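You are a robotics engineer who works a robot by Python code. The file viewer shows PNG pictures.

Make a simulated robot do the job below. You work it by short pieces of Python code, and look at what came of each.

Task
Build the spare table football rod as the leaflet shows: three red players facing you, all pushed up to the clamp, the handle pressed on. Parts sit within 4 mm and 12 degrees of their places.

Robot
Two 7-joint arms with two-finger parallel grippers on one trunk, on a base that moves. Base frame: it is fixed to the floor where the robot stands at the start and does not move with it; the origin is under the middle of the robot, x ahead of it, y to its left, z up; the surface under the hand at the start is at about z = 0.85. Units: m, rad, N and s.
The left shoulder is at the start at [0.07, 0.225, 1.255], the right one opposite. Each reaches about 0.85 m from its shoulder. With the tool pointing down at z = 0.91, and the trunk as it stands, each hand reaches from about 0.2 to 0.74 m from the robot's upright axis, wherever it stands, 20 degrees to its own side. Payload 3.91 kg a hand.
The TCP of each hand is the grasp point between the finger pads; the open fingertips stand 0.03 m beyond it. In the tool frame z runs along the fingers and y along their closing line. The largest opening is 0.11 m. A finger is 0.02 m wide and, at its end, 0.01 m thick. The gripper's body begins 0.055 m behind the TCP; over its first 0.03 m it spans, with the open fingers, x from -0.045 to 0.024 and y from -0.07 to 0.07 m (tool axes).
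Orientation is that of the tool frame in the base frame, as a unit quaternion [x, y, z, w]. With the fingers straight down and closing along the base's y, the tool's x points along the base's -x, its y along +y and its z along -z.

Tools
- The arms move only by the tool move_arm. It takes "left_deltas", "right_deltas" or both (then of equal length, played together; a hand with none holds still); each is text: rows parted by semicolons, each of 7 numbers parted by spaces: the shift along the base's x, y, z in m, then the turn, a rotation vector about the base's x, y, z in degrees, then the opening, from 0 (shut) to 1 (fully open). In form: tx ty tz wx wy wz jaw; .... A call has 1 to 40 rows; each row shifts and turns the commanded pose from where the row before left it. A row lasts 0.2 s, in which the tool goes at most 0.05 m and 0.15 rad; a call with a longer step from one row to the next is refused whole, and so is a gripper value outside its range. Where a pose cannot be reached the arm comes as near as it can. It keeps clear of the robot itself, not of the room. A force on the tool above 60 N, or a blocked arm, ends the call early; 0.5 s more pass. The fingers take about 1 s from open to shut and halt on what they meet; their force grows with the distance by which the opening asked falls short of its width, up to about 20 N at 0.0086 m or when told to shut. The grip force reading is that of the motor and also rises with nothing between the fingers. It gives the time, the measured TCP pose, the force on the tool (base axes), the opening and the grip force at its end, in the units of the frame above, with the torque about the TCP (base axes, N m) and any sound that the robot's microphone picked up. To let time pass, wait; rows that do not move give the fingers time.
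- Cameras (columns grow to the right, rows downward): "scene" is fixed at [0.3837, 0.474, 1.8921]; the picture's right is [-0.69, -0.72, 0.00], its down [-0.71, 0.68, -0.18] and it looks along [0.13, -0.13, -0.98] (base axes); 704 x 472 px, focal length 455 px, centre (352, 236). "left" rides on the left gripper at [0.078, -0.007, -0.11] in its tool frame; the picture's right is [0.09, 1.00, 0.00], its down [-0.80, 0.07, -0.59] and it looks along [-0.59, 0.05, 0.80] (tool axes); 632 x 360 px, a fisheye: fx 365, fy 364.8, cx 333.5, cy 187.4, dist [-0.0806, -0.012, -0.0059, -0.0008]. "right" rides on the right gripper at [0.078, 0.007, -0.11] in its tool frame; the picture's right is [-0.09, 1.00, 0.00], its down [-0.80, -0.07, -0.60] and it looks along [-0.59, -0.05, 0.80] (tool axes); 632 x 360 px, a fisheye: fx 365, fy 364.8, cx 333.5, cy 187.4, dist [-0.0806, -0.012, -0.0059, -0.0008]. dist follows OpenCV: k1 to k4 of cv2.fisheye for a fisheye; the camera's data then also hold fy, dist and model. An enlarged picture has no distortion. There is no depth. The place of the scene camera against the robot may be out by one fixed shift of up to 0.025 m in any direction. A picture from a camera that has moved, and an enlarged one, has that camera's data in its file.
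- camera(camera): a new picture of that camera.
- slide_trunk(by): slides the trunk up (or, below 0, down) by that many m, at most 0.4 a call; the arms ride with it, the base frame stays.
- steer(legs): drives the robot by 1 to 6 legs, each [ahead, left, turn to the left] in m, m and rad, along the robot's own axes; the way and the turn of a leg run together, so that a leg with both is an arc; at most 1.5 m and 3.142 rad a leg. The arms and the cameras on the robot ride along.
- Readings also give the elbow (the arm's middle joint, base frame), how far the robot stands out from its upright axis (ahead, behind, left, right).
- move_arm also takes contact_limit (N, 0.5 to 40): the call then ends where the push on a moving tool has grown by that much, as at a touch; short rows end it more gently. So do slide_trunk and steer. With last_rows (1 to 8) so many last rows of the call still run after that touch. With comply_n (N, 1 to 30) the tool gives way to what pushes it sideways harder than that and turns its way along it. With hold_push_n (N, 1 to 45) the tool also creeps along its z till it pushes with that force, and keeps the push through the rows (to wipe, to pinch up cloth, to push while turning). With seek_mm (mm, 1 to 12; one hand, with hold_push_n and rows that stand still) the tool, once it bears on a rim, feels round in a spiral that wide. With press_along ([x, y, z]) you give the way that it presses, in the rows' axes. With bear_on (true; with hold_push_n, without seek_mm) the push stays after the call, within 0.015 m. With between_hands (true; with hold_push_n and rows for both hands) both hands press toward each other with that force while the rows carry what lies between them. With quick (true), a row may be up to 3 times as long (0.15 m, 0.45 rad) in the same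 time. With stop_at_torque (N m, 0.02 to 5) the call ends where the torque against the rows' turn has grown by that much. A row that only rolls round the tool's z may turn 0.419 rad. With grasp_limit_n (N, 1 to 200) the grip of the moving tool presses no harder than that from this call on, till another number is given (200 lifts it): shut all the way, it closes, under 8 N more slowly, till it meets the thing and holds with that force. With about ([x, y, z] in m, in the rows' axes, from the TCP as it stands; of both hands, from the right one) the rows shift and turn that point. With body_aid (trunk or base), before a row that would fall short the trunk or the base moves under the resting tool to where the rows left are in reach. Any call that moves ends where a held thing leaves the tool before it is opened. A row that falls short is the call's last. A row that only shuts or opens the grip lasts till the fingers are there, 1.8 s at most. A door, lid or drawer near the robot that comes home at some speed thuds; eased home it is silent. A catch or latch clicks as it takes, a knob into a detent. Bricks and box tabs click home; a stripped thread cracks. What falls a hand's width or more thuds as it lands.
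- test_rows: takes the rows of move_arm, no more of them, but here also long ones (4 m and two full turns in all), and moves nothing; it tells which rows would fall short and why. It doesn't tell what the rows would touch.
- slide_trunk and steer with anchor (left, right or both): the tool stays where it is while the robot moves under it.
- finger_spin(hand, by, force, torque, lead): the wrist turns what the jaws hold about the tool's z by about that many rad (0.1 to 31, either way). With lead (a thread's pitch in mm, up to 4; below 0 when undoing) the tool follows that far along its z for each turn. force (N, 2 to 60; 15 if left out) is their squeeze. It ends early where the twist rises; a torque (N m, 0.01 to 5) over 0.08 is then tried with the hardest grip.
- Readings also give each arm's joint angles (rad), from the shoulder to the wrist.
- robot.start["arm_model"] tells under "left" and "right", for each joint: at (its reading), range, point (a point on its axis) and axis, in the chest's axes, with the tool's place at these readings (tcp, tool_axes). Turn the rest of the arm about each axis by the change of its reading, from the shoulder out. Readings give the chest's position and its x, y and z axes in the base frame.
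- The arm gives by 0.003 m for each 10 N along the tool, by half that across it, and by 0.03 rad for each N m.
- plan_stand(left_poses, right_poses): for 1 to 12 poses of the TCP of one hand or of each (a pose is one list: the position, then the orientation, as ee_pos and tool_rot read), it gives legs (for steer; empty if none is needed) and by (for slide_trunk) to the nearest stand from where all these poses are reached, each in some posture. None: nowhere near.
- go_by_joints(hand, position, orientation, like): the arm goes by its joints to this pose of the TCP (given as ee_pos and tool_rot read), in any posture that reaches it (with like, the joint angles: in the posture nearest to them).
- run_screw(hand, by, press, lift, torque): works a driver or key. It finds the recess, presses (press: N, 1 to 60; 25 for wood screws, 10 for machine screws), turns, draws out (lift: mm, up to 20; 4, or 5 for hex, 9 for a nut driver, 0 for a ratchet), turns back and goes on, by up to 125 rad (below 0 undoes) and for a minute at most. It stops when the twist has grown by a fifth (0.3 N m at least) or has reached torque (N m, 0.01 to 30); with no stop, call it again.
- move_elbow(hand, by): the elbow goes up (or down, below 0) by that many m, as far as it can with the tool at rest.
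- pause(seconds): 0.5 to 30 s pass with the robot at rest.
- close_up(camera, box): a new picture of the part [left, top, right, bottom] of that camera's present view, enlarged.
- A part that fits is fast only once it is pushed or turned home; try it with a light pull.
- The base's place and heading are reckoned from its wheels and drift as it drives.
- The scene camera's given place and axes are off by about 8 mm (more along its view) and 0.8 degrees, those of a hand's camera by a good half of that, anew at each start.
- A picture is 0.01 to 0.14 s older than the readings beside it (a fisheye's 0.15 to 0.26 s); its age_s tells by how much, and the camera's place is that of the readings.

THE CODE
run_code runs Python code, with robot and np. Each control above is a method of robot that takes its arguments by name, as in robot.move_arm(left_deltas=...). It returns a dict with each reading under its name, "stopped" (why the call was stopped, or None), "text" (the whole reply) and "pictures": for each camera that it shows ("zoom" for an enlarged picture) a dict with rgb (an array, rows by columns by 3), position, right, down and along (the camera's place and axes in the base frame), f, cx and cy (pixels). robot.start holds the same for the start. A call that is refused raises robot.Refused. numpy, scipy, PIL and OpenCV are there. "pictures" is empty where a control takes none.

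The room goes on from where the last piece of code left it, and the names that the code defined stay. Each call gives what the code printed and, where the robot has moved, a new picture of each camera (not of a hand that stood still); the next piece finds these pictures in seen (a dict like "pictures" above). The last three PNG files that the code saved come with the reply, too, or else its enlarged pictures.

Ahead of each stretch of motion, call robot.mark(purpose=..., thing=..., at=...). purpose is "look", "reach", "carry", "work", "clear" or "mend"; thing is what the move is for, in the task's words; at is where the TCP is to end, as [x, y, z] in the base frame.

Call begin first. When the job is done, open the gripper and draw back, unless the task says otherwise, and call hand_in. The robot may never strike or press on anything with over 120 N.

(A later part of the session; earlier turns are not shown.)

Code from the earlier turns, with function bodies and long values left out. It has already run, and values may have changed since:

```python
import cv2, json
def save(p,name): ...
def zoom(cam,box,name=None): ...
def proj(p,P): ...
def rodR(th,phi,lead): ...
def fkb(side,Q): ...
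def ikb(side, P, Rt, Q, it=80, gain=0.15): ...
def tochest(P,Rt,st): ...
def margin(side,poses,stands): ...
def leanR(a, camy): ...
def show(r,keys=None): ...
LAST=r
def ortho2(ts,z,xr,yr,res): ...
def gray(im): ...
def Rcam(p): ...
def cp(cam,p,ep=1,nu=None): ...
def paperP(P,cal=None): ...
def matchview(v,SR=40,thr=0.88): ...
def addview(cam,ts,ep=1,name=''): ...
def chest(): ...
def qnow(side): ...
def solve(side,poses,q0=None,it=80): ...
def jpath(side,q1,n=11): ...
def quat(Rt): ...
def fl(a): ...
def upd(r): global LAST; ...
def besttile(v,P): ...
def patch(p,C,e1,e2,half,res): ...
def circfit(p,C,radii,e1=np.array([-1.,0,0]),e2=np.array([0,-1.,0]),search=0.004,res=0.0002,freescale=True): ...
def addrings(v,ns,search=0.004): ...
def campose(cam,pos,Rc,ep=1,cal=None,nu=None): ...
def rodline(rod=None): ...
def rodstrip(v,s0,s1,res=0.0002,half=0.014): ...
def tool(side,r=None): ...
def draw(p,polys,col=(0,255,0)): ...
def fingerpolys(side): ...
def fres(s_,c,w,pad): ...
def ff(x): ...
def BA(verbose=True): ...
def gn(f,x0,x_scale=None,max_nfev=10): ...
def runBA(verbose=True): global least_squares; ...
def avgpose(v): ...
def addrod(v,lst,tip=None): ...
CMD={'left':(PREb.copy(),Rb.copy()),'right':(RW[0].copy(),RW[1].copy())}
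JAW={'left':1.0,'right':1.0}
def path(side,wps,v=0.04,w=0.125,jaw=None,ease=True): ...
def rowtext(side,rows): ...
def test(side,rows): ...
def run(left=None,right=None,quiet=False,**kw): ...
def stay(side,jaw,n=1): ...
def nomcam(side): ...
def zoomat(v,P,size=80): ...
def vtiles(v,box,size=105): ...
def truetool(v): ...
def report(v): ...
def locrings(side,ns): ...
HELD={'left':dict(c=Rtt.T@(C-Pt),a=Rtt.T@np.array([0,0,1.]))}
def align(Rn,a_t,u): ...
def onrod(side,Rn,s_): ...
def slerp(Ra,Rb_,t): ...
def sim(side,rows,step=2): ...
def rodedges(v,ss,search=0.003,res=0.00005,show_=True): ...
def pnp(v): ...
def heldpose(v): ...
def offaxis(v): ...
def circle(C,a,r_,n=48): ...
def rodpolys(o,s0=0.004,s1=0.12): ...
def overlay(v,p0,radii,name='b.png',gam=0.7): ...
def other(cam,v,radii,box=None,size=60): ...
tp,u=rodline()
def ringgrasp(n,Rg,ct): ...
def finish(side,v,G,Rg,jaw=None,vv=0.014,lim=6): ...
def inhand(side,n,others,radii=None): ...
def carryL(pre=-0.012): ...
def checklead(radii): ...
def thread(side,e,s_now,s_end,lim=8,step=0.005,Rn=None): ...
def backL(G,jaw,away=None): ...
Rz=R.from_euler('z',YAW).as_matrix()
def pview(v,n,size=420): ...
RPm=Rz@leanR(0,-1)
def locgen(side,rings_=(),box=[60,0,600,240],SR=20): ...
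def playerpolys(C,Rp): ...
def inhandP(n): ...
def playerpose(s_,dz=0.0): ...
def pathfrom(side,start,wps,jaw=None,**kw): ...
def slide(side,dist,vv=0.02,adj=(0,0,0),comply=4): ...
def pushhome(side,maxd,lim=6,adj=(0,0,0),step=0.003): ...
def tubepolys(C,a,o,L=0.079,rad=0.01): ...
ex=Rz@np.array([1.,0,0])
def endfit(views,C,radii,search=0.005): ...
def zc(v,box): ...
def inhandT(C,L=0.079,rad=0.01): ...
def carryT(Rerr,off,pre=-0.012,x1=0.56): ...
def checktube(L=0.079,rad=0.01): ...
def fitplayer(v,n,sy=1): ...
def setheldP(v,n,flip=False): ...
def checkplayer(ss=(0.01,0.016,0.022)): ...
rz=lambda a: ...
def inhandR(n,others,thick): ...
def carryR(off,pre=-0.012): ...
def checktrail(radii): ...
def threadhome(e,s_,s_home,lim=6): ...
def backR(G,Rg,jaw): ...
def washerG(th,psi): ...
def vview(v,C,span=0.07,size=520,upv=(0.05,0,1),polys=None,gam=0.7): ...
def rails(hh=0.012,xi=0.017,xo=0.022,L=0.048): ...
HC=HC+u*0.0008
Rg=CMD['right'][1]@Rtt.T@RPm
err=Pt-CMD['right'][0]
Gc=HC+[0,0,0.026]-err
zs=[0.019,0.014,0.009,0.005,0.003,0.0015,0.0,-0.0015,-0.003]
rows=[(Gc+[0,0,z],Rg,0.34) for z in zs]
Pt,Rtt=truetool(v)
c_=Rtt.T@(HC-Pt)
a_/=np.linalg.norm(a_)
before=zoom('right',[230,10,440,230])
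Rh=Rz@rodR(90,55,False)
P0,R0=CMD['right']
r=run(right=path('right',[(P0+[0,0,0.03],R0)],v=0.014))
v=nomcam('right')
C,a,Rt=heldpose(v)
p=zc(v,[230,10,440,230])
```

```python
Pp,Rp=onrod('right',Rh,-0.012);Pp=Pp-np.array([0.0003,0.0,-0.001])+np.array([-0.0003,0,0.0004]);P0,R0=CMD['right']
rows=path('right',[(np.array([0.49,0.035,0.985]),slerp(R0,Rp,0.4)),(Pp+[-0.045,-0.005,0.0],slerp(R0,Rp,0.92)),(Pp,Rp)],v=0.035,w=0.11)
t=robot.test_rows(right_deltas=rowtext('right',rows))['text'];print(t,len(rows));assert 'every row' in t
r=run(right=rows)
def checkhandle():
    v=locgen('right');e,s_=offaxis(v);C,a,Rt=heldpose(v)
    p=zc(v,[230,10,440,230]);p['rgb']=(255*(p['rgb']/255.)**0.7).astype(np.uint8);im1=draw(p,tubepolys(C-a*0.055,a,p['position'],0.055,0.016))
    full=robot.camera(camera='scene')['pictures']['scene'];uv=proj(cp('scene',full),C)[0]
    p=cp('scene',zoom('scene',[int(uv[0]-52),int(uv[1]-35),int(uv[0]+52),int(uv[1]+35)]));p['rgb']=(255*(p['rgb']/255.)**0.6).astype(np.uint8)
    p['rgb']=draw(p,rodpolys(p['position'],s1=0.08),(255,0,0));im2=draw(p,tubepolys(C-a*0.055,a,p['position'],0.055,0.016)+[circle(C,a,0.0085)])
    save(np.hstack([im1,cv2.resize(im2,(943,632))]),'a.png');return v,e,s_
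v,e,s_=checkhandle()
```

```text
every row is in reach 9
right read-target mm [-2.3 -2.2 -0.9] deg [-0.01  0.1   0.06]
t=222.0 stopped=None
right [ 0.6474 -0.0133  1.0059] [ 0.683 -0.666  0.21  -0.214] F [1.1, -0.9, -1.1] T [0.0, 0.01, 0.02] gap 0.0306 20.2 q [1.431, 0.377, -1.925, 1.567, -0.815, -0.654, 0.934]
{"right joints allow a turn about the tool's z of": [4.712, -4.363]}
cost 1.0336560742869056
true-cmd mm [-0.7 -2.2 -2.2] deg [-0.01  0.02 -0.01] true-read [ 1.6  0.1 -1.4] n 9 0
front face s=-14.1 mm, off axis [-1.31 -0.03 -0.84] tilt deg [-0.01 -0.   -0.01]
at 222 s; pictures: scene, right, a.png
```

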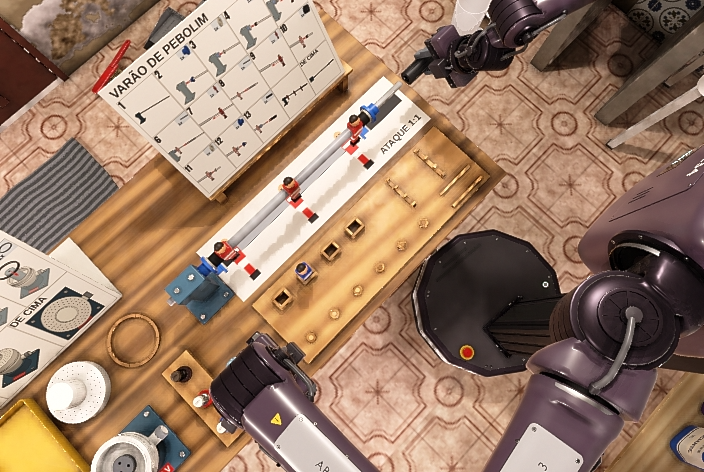

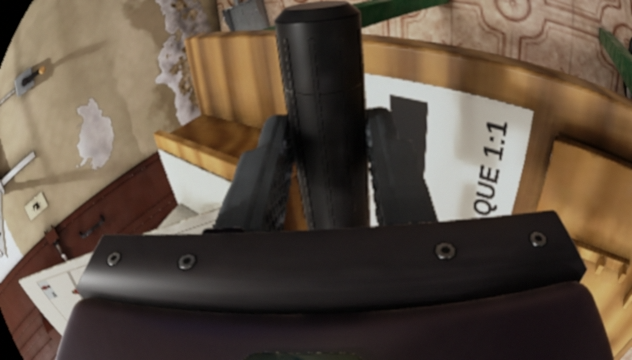

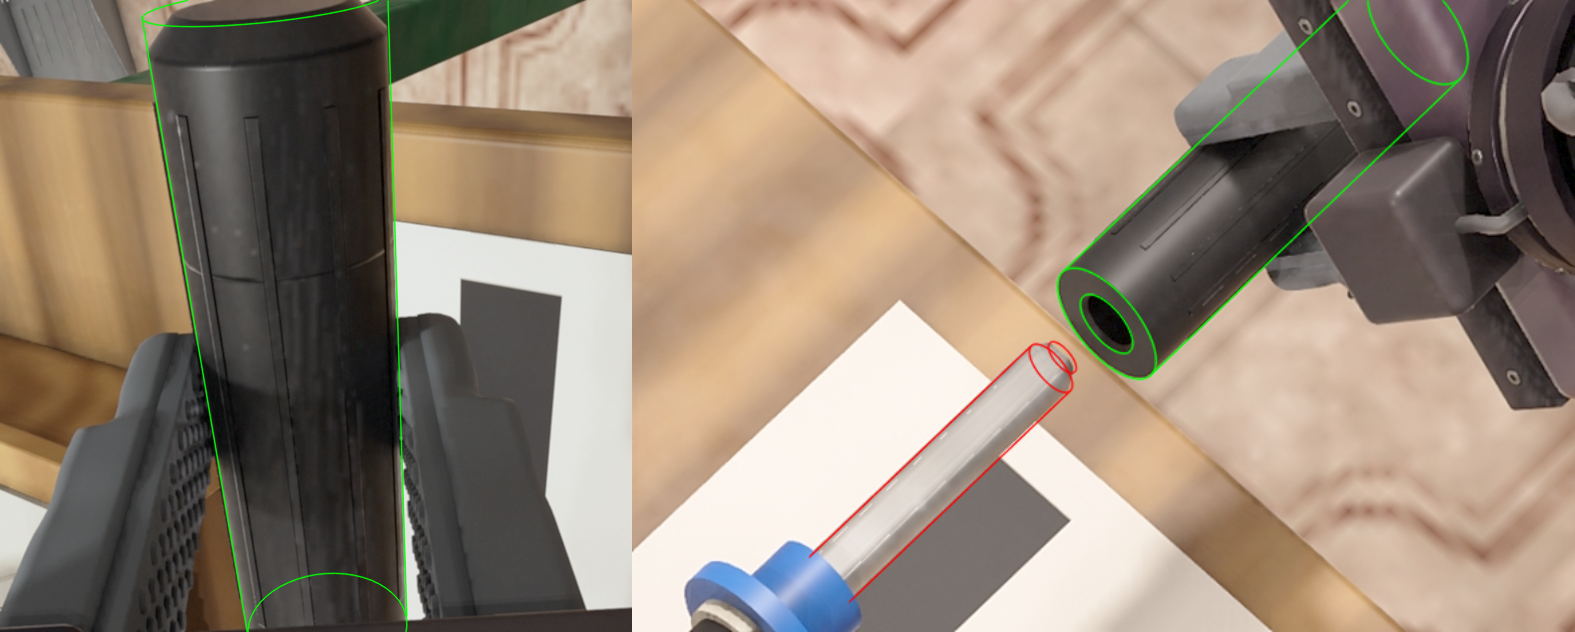

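```python
robot.mark(purpose='work',thing='black handle',at=fl(onrod('right',Rh,0.078)[0]))
r=thread('right',np.array([-0.0012,0,-0.0011]),s_,0.078,lim=8);print(r['text'][-400:])
v,e,s_=checkhandle()
```

```text
right read-target mm [ 1.5  0.8 -1.7] deg [ 0.04  0.1  -0.1 ]
t=226.3 stopped=None
right [0.6501 0.0819 1.0062] [ 0.682 -0.667  0.21  -0.214] F [-1.2, -2.2, -2.5] T [-0.11, 0.04, -0.02] gap 0.0306 19.8 q [1.374, 0.099, -1.843, 1.367, -0.944, -0.689, 1.033]
{"right joints allow a turn about the tool's z of": [4.363, -4.538]}
3, 1.367, -0.944, -0.689, 1.033]
right_elbow: [0.4243, -0.191, 1.3278]
right joints allow a turn about the tool's z of: [4.363, -4.538]
trunk travel left (down, up): [-0.891, 0.049]
robot x, y, heading: [0.0841, 0.0738, -0.089]
stands out: [0.602, 0.265, 0.671, 0.306]
chest position: [0.0901, 0.0762, 1.3929]
chest axes: [[0.9961, -0.0883, -0.0055], [0.0883, 0.9961, 0.0001], [0.0055, -0.0006, 1.0]]
cost 0.6852664311761204
true-cmd mm [-0.1  0.  -1.8] deg [ 0.05 -0.06 -0.1 ] true-read [-1.6 -0.8 -0.1] n 17 0
front face s=80.1 mm, off axis [0.66 0.02 0.76] tilt deg [ 0.05  0.   -0.1 ]
at 226 s; pictures: scene, right, a.png
```

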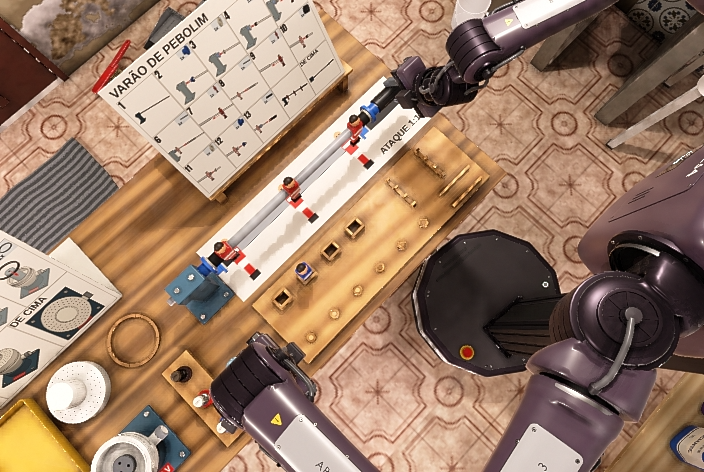

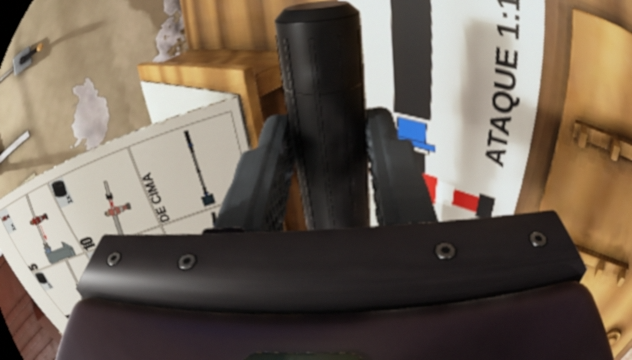

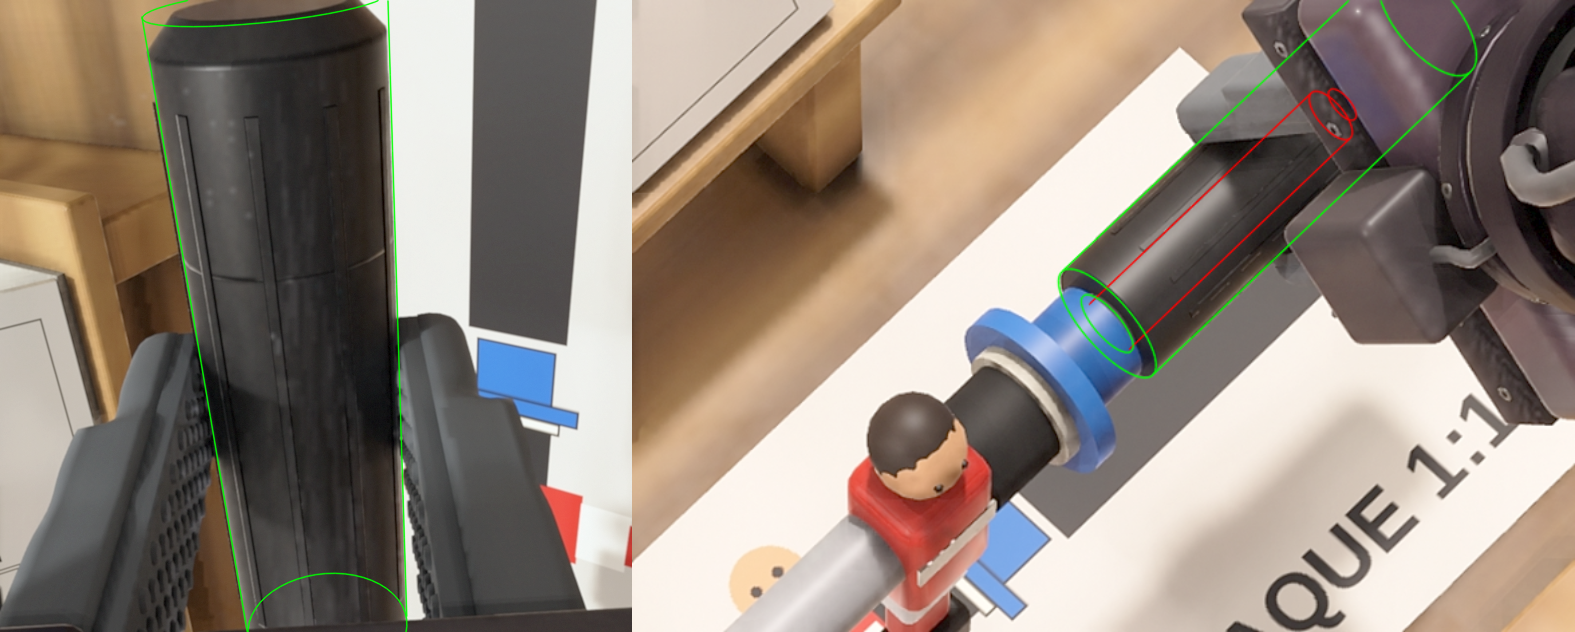

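```python
before=zoom('right',[230,10,440,230])
P0,R0=CMD['right']
rows=[(P0+u*0.001*i+np.array([-0.0002,0,-0.0004]),R0,0.0) for i in range(1,8)];rows+=[rows[-1]]*2
r=run(right=rows,contact_limit=20);print(r['text'])
v,e,s_=checkhandle()
```

```text
right read-target mm [ 1.2 -6.4 -1.5] deg [-0.45  0.18 -0.42]
t=228.3 stopped=None
right [0.6494 0.0817 1.006 ] [ 0.681 -0.668  0.213 -0.21 ] F [-4.4, -13.2, 0.5] T [-0.19, 0.14, -0.12] gap 0.0306 20.0 q [1.368, 0.086, -1.838, 1.346, -0.962, -0.689, 1.037]
{"right joints allow a turn about the tool's z of": [4.363, -4.538], 'heard': 'snap'}
clock: 228.3
left_ee_pos: [0.401, 0.6155, 1.0712]
left_tool_rot: [0.698, 0.717, 0.0, -0.003]
left_wrist_force: [-0.9, -0.3, -0.1]
left_mean force: [0.13, 0.19, -0.18]
left_torque: [0.01, -0.03, -0.02]
left_finger_gap: 0.1079
left_grip_force: 0.0
left_joint angles: [1.349, 1.908, -1.618, 1.792, -1.306, 0.016, 0.0]
left_elbow: [0.1242, 0.5902, 1.4091]
right_ee_pos: [0.6494, 0.0817, 1.006]
right_tool_rot: [0.681, -0.668, 0.213, -0.21]
right_wrist_force: [-4.4, -13.2, 0.5]
right_mean force: [-4.03, -12.47, 0.63]
right_torque: [-0.19, 0.14, -0.12]
right_finger_gap: 0.0306
right_grip_force: 20.0
right_joint angles: [1.368, 0.086, -1.838, 1.346, -0.962, -0.689, 1.037]
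right_elbow: [0.4245, -0.1866, 1.3273]
right joints allow a turn about the tool's z of: [4.363, -4.538]
trunk travel left (down, up): [-0.891, 0.049]
robot x, y, heading: [0.084, 0.0737, -0.089]
stands out: [0.602, 0.265, 0.669, 0.304]
chest position: [0.0897, 0.0725, 1.3932]
chest axes: [[0.9961, -0.0885, -0.0047], [0.0885, 0.9961, 0.0021], [0.0045, -0.0025, 1.0]]
heard: snap
cost 1.0079442544812938
true-cmd mm [ 0.2 -7.4 -1.5] deg [-0.42  0.07 -0.43] true-read [-1.  -1.  -0.1] n 17 0
front face s=79.5 mm, off axis [0.74 0.02 0.15] tilt deg [-0.41 -0.01 -0.43]
at 228 s; pictures: scene, a.png
```

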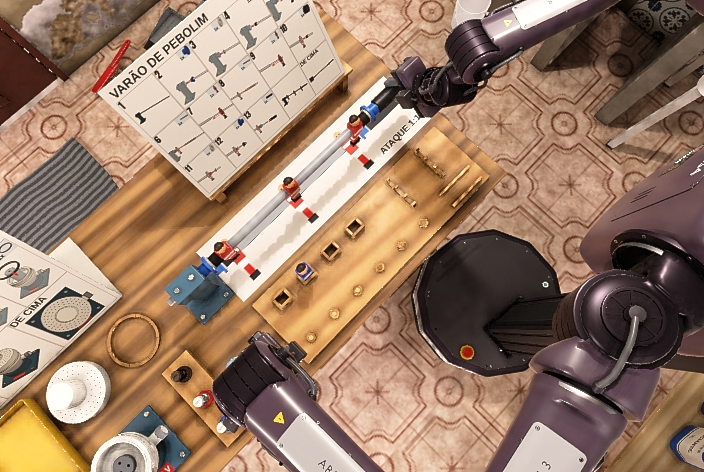

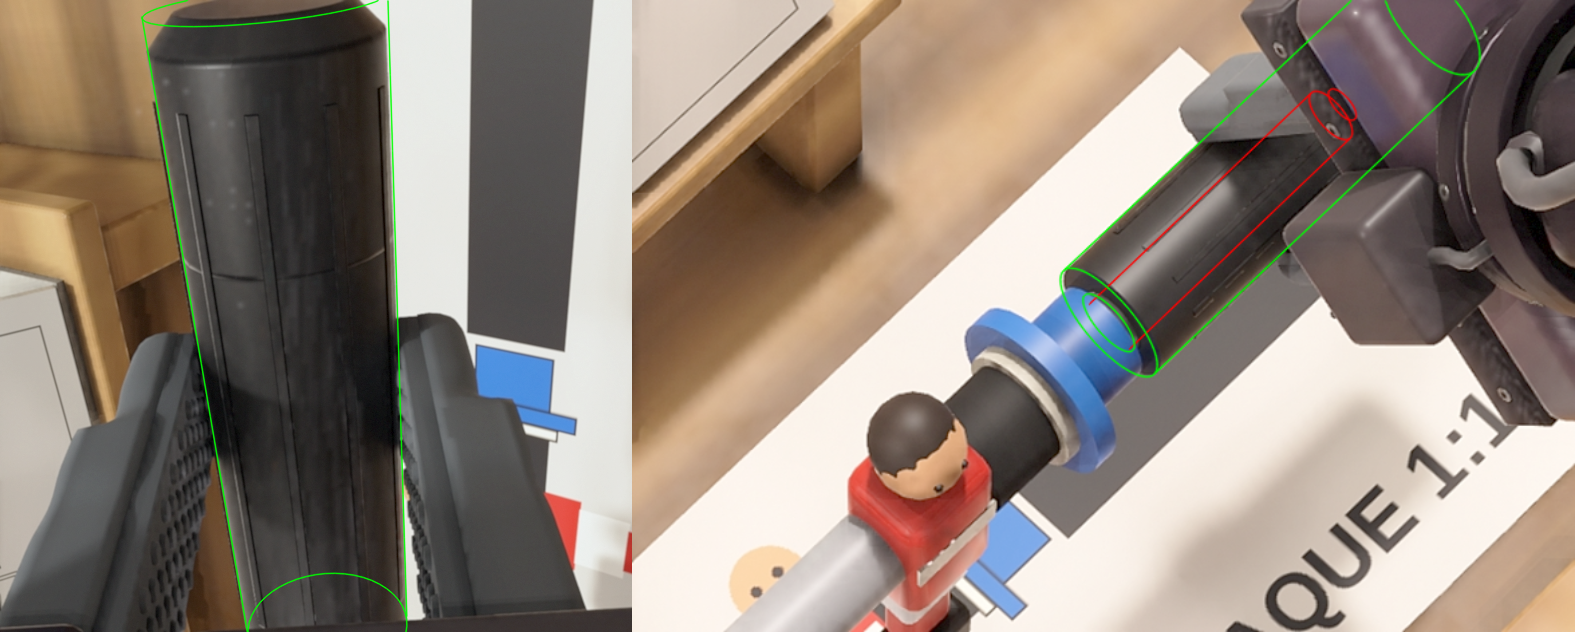

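```python
P0,R0=CMD['right']
rows=[(P0-u*d,R0,0.0) for d in (0.003,0.006,0.008,0.0095,0.0103,0.0103,0.0103)]
r=run(right=rows);print(r.get('right_mean force'),r.get('heard'))
v,e,s_=checkhandle()
```

```text
right read-target mm [ 0.8  3.5 -1.6] deg [-0.09  0.18  0.03]
t=229.8 stopped=None
right [0.6493 0.0813 1.0059] [ 0.683 -0.666  0.21  -0.213] F [-2.1, -0.9, -1.7] T [-0.14, 0.14, -0.04] gap 0.0306 19.9 q [1.374, 0.103, -1.854, 1.365, -0.934, -0.682, 1.03]
{"right joints allow a turn about the tool's z of": [4.538, -4.538]}
[-2.49, 0.11, -1.45] None
cost 0.9655236782236283
true-cmd mm [-0.2  2.3 -1.7] deg [ 0.03  0.15 -0.02] true-read [-1.  -1.2 -0.1] n 17 0
front face s=79.2 mm, off axis [0.23 0.01 0.43] tilt deg [ 0.04  0.   -0.02]
at 230 s; pictures: scene, a.png
```

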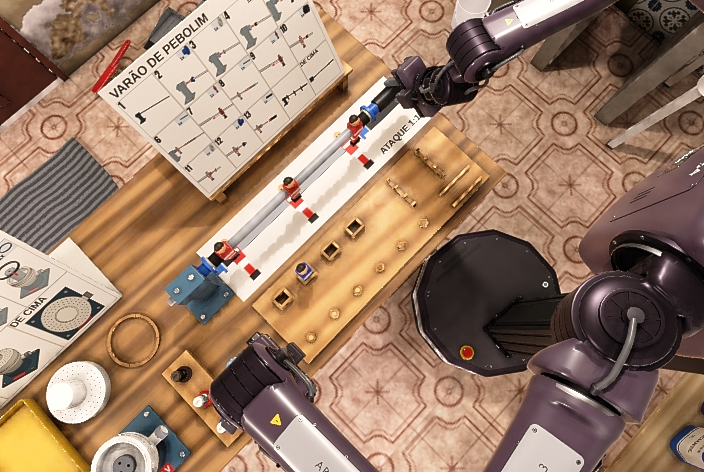

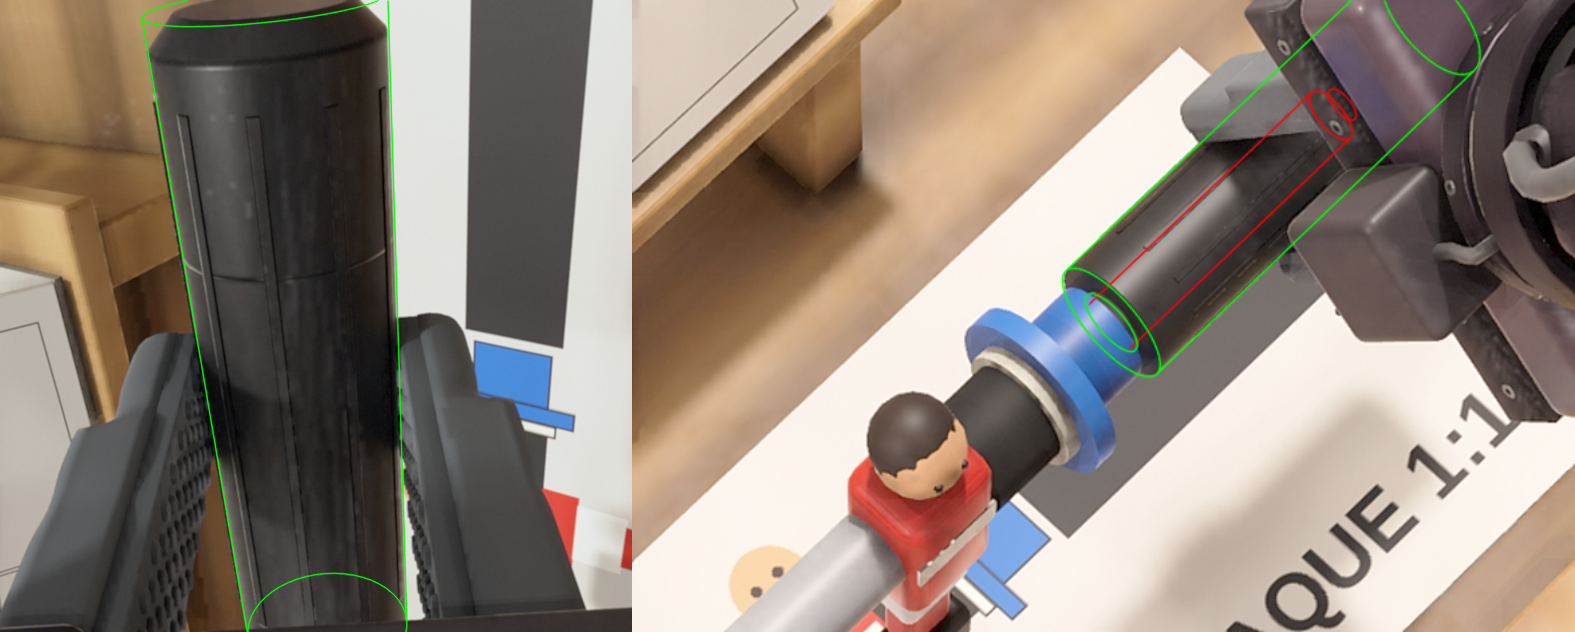

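```python
P0,R0=CMD['right']
rows=[(P0-u*d,R0,0.0) for d in (0.0013,0.0026,0.0026,0.0026)]
r=run(right=rows);print(r.get('right_mean force'),r.get('heard'))
v,e,s_=checkhandle()
```

```text
right read-target mm [-0.2  5.5 -0.8] deg [0.17 0.18 0.29]
t=230.7 stopped=None
right [0.6483 0.0807 1.0067] [ 0.684 -0.665  0.208 -0.215] F [-1.5, 4.3, -4.0] T [-0.06, 0.15, 0.03] gap 0.0305 19.7 q [1.374, 0.11, -1.855, 1.374, -0.925, -0.681, 1.025]
{"right joints allow a turn about the tool's z of": [4.538, -4.538]}
[-1.01, 4.27, -2.45] None
cost 0.7867725691106299
true-cmd mm [-0.3  4.8 -1.7] deg [0.28 0.13 0.19] true-read [-0.  -0.8 -0.9] n 17 0
front face s=79.2 mm, off axis [0.02 0.   0.67] tilt deg [0.29 0.01 0.19]
at 231 s; pictures: scene, a.png
```

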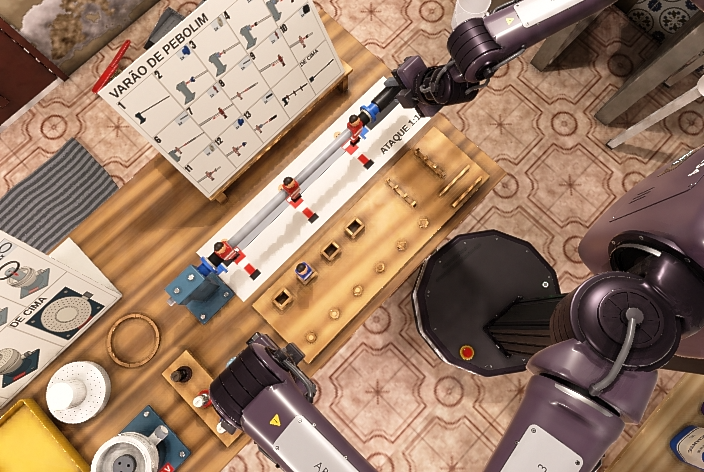

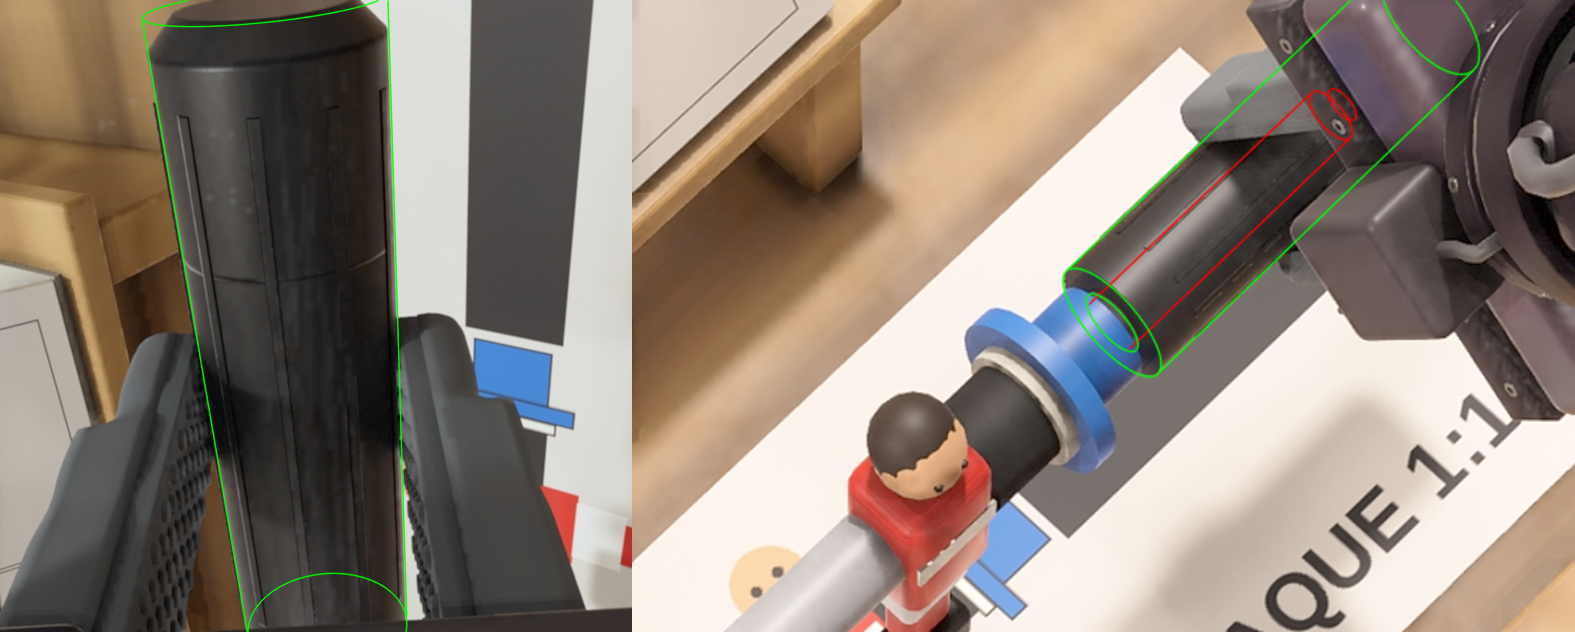

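```python
P0,R0=CMD['right']
print(P0,R0,JAW)
tp,u=rodline(); print(tp,u)
rows=path('right',[(P0+u*0.0025,R0,0.0)])
print(rows)
```

```text
[0.6485 0.0752 1.0075] [[ 0.0236 -0.8189  0.5735]
 [-0.9997 -0.0203  0.0122]
 [ 0.0017 -0.5736 -0.8192]] {'left': 1.0, 'right': 0.0}
[0.6647 0.0555 0.9824] [-0.0248  0.9997  0.    ]
[(array([0.6485, 0.0777, 1.0075]), array([[ 0.0236, -0.8189,  0.5735],
       [-0.9997, -0.0203,  0.0122],
       [ 0.0017, -0.5736, -0.8192]]), 0.0)]
at 231 s; pictures: none, as the robot has not moved
```

```python
print(tool('right'))
print(CMD['right'][0])
```

```text
(array([0.6483, 0.0807, 1.0067]), array([[ 0.0286, -0.8206,  0.5707],
       [-0.9996, -0.0227,  0.0175],
       [-0.0014, -0.571 , -0.8209]]))
[0.6485 0.0752 1.0075]
at 231 s; pictures: none, as the robot has not moved
```

```python
print(LAST['text'])
zoom('scene',[320,60,430,160],'b.png')
```

```text
clock: 230.7
left_ee_pos: [0.4003, 0.6207, 1.0683]
left_tool_rot: [0.698, 0.717, -0.002, -0.001]
left_wrist_force: [-0.4, 0.4, 0.1]
left_mean force: [-0.06, 0.18, -0.06]
left_torque: [0.0, -0.03, -0.02]
left_finger_gap: 0.1079
left_grip_force: 0.0
left_joint angles: [1.347, 1.908, -1.627, 1.791, -1.293, 0.014, -0.002]
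left_elbow: [0.1222, 0.5893, 1.4131]
right_ee_pos: [0.6483, 0.0807, 1.0067]
right_tool_rot: [0.684, -0.665, 0.208, -0.215]
right_wrist_force: [-1.5, 4.3, -4.0]
right_mean force: [-1.01, 4.27, -2.45]
right_torque: [-0.06, 0.15, 0.03]
right_finger_gap: 0.0305
right_grip_force: 19.7
right_joint angles: [1.374, 0.11, -1.855, 1.374, -0.925, -0.681, 1.025]
right_elbow: [0.4226, -0.1947, 1.3299]
right joints allow a turn about the tool's z of: [4.538, -4.538]
trunk travel left (down, up): [-0.891, 0.049]
robot x, y, heading: [0.0841, 0.0739, -0.087]
stands out: [0.602, 0.265, 0.672, 0.308]
chest position: [0.0926, 0.0767, 1.3964]
chest axes: [[0.9961, -0.0879, -0.0057], [0.0879, 0.9961, -0.0011], [0.0057, 0.0006, 1.0]]
at 231 s; pictures: b.png
```

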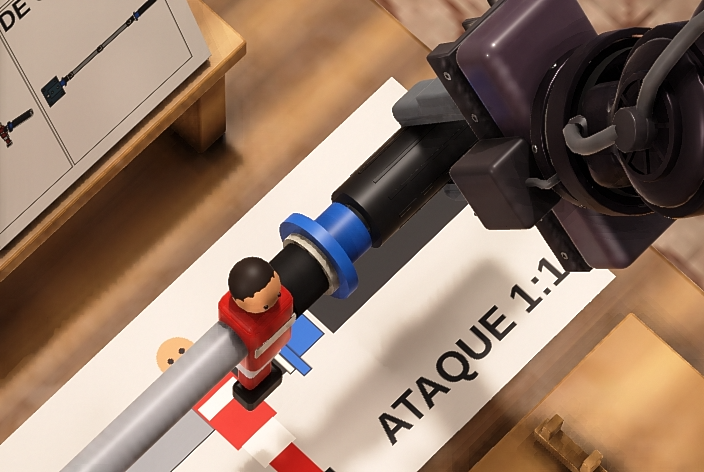

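```python
P0,R0=CMD['right']
Pa=P0+u*0.002
end=np.array([0.52,-0.10,1.08])
robot.mark(purpose='clear',thing='black handle',at=fl(end))
r=run(right=[(Pa,R0,0.0),(Pa,R0,0.55)])
rows=path('right',[(Pa-R0[:,2]*0.055,R0,0.6),(end,R0,1.0)])
test('right',rows)
```

```text
right read-target mm [ 1.6  1.6 -0.4] deg [-0.03 -0.07  0.14]
t=231.9 stopped=None
right [0.6501 0.0788 1.0071] [ 0.683 -0.665  0.211 -0.215] F [0.5, 0.6, -0.3] T [-0.02, 0.0, -0.01] gap 0.0605 0.1 q [1.375, 0.108, -1.854, 1.37, -0.929, -0.684, 1.026]
{"right joints allow a turn about the tool's z of": [4.538, -4.538]}
8 rows: every row is in reach
at 232 s; pictures: scene, right
```

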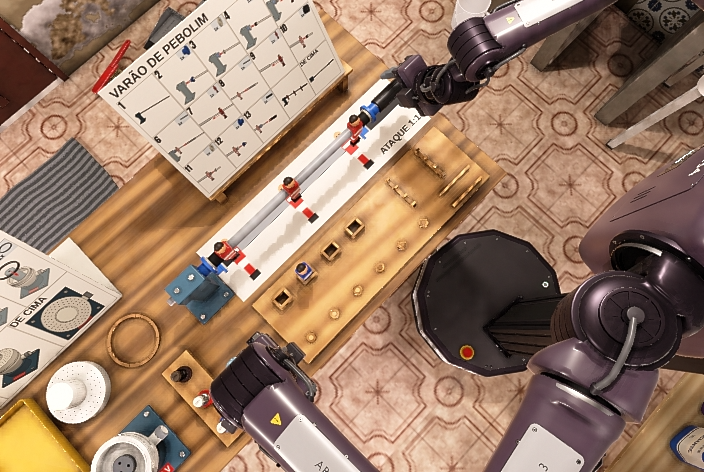

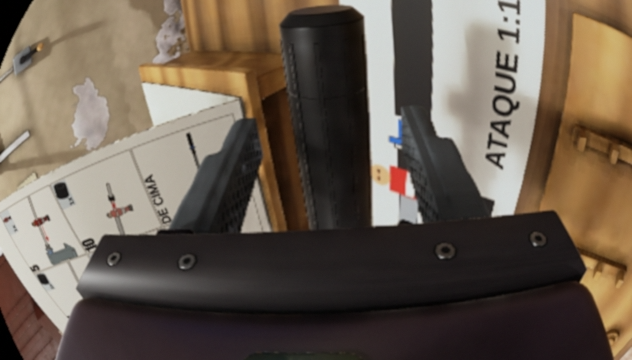

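```python
r=run(right=rows)
zoom('scene',[170,190,320,310],'a.png')
zoom('scene',[260,110,380,230],'c.png')
zoom('scene',[330,60,440,170],'b.png')
```

```text
right read-target mm [-0.6 -0.3 -1.6] deg [ 0.4  -0.15  0.1 ]
t=234.6 stopped=None
right [ 0.5194 -0.1003  1.0784] [ 0.682 -0.666  0.209 -0.218] F [-0.4, 0.5, 1.0] T [-0.02, 0.0, -0.01] gap 0.1098 0.0 q [1.504, 0.871, -1.84, 2.231, -1.052, -0.796, 1.079]
{"right joints allow a turn about the tool's z of": [2.094, -4.363]}
at 235 s; pictures: scene, right, a.png, c.png, b.png
```

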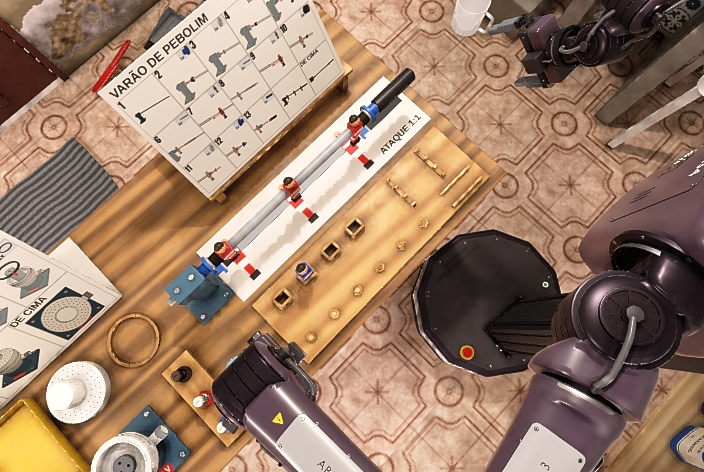

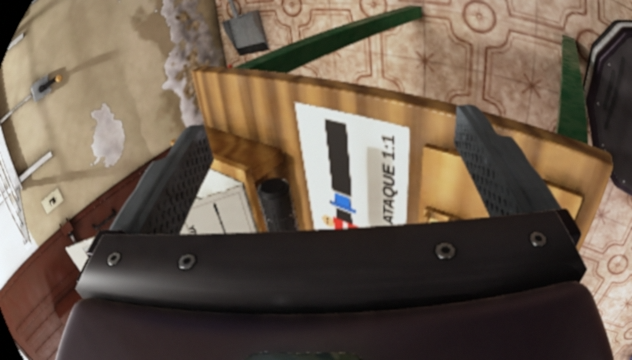

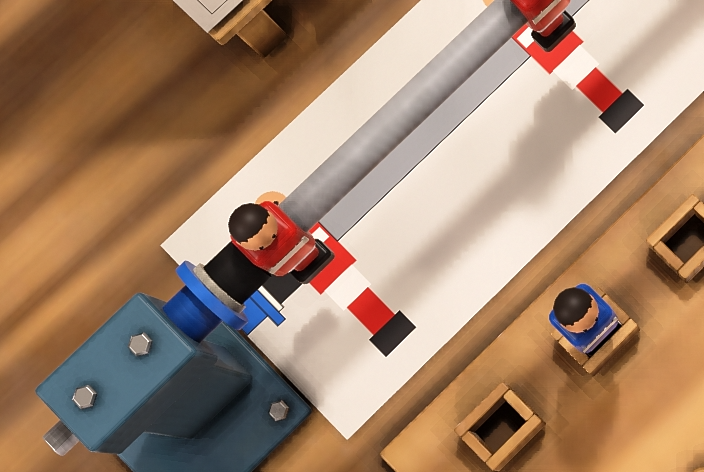

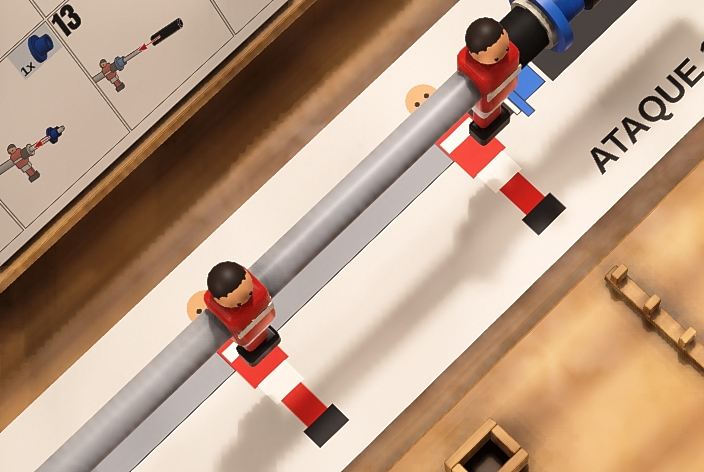

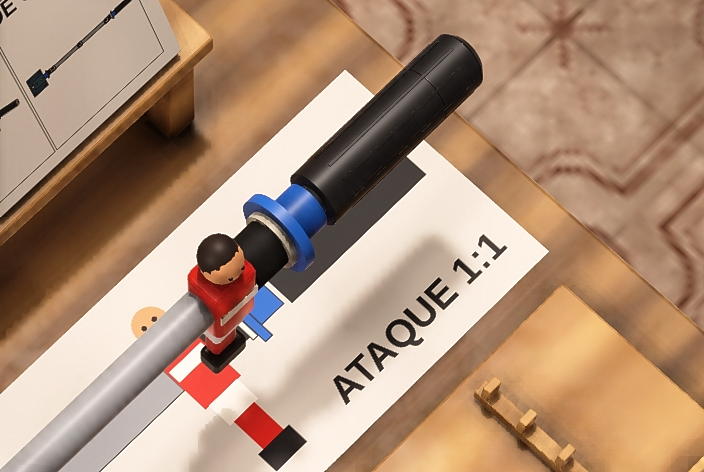

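```python
z1=zoom('scene',[195,225,265,285],'p1.png')
z2=zoom('scene',[258,160,328,220],'p2.png')
z3=zoom('scene',[322,100,392,160],'p3.png')
```

```text
at 235 s; pictures: p1.png, p2.png, p3.png
```

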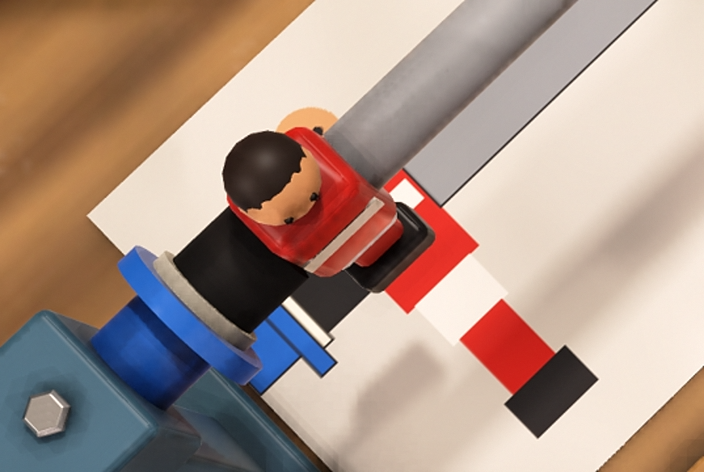

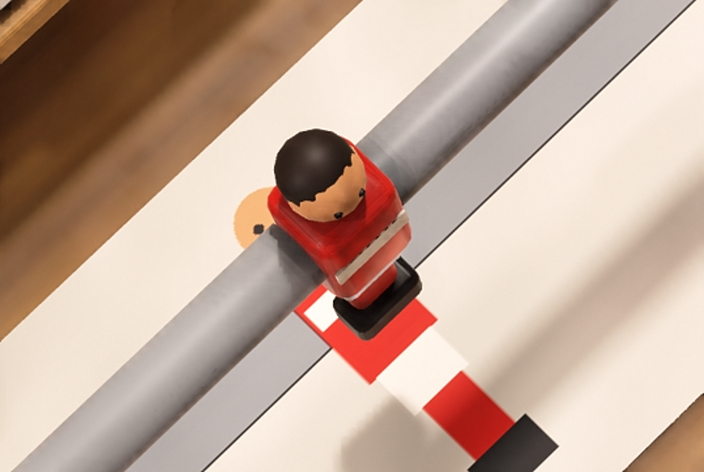

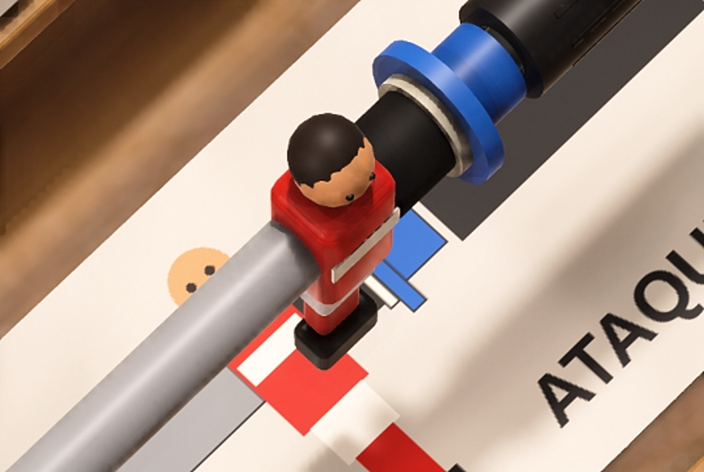

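```python
tp,u=rodline()
ez=np.array([0,0,1.]);ex=np.cross(u,ez);Rp=np.c_[ex,u,ez]
for z,d,n in ((z1,0.516,'p1'),(z2,0.330,'p2'),(z3,0.144,'p3')):
    try: q=cp('scene',z,ep=EP if 'EP' in globals() else 1)
    except Exception as e: print(e); q=cp('scene',z)
    C=tp+u*d
    polys=playerpolys(C,Rp)+[[C+ez*0.035,C-ez*0.07]]+[[tp,tp+u*0.577]]
    im=draw(q,polys)
    from PIL import Image
    Image.fromarray(im).save(n+'.png')
```

```text
at 235 s; pictures: p1.png, p2.png, p3.png
```

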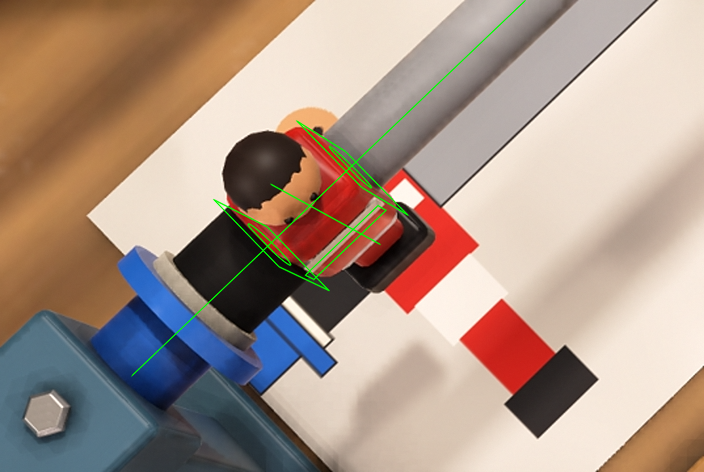

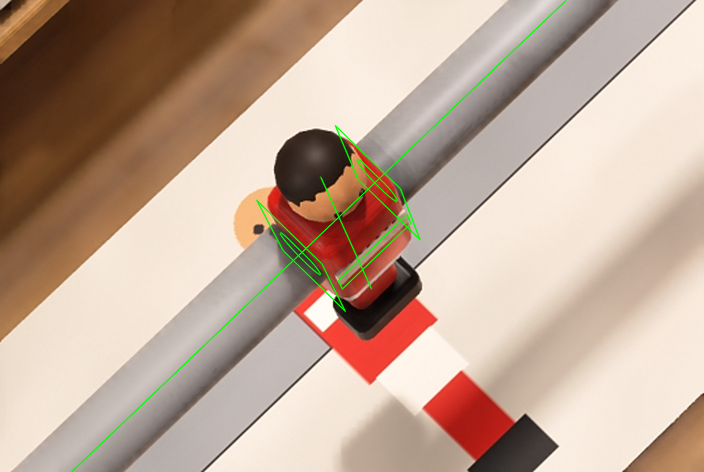

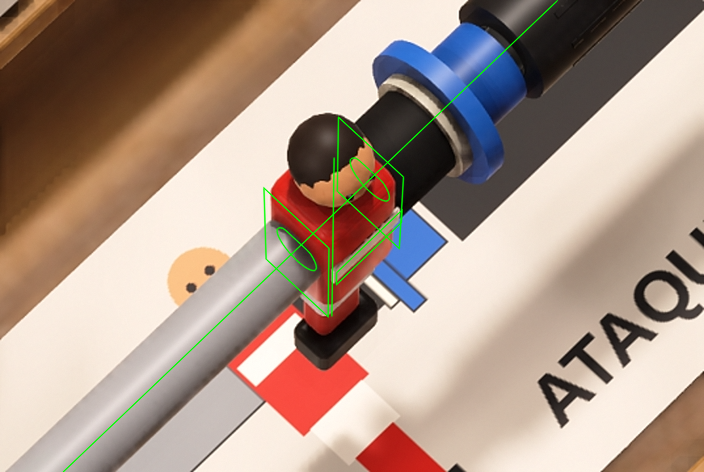

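Request:
hand_in()

```text
Handed in.
```

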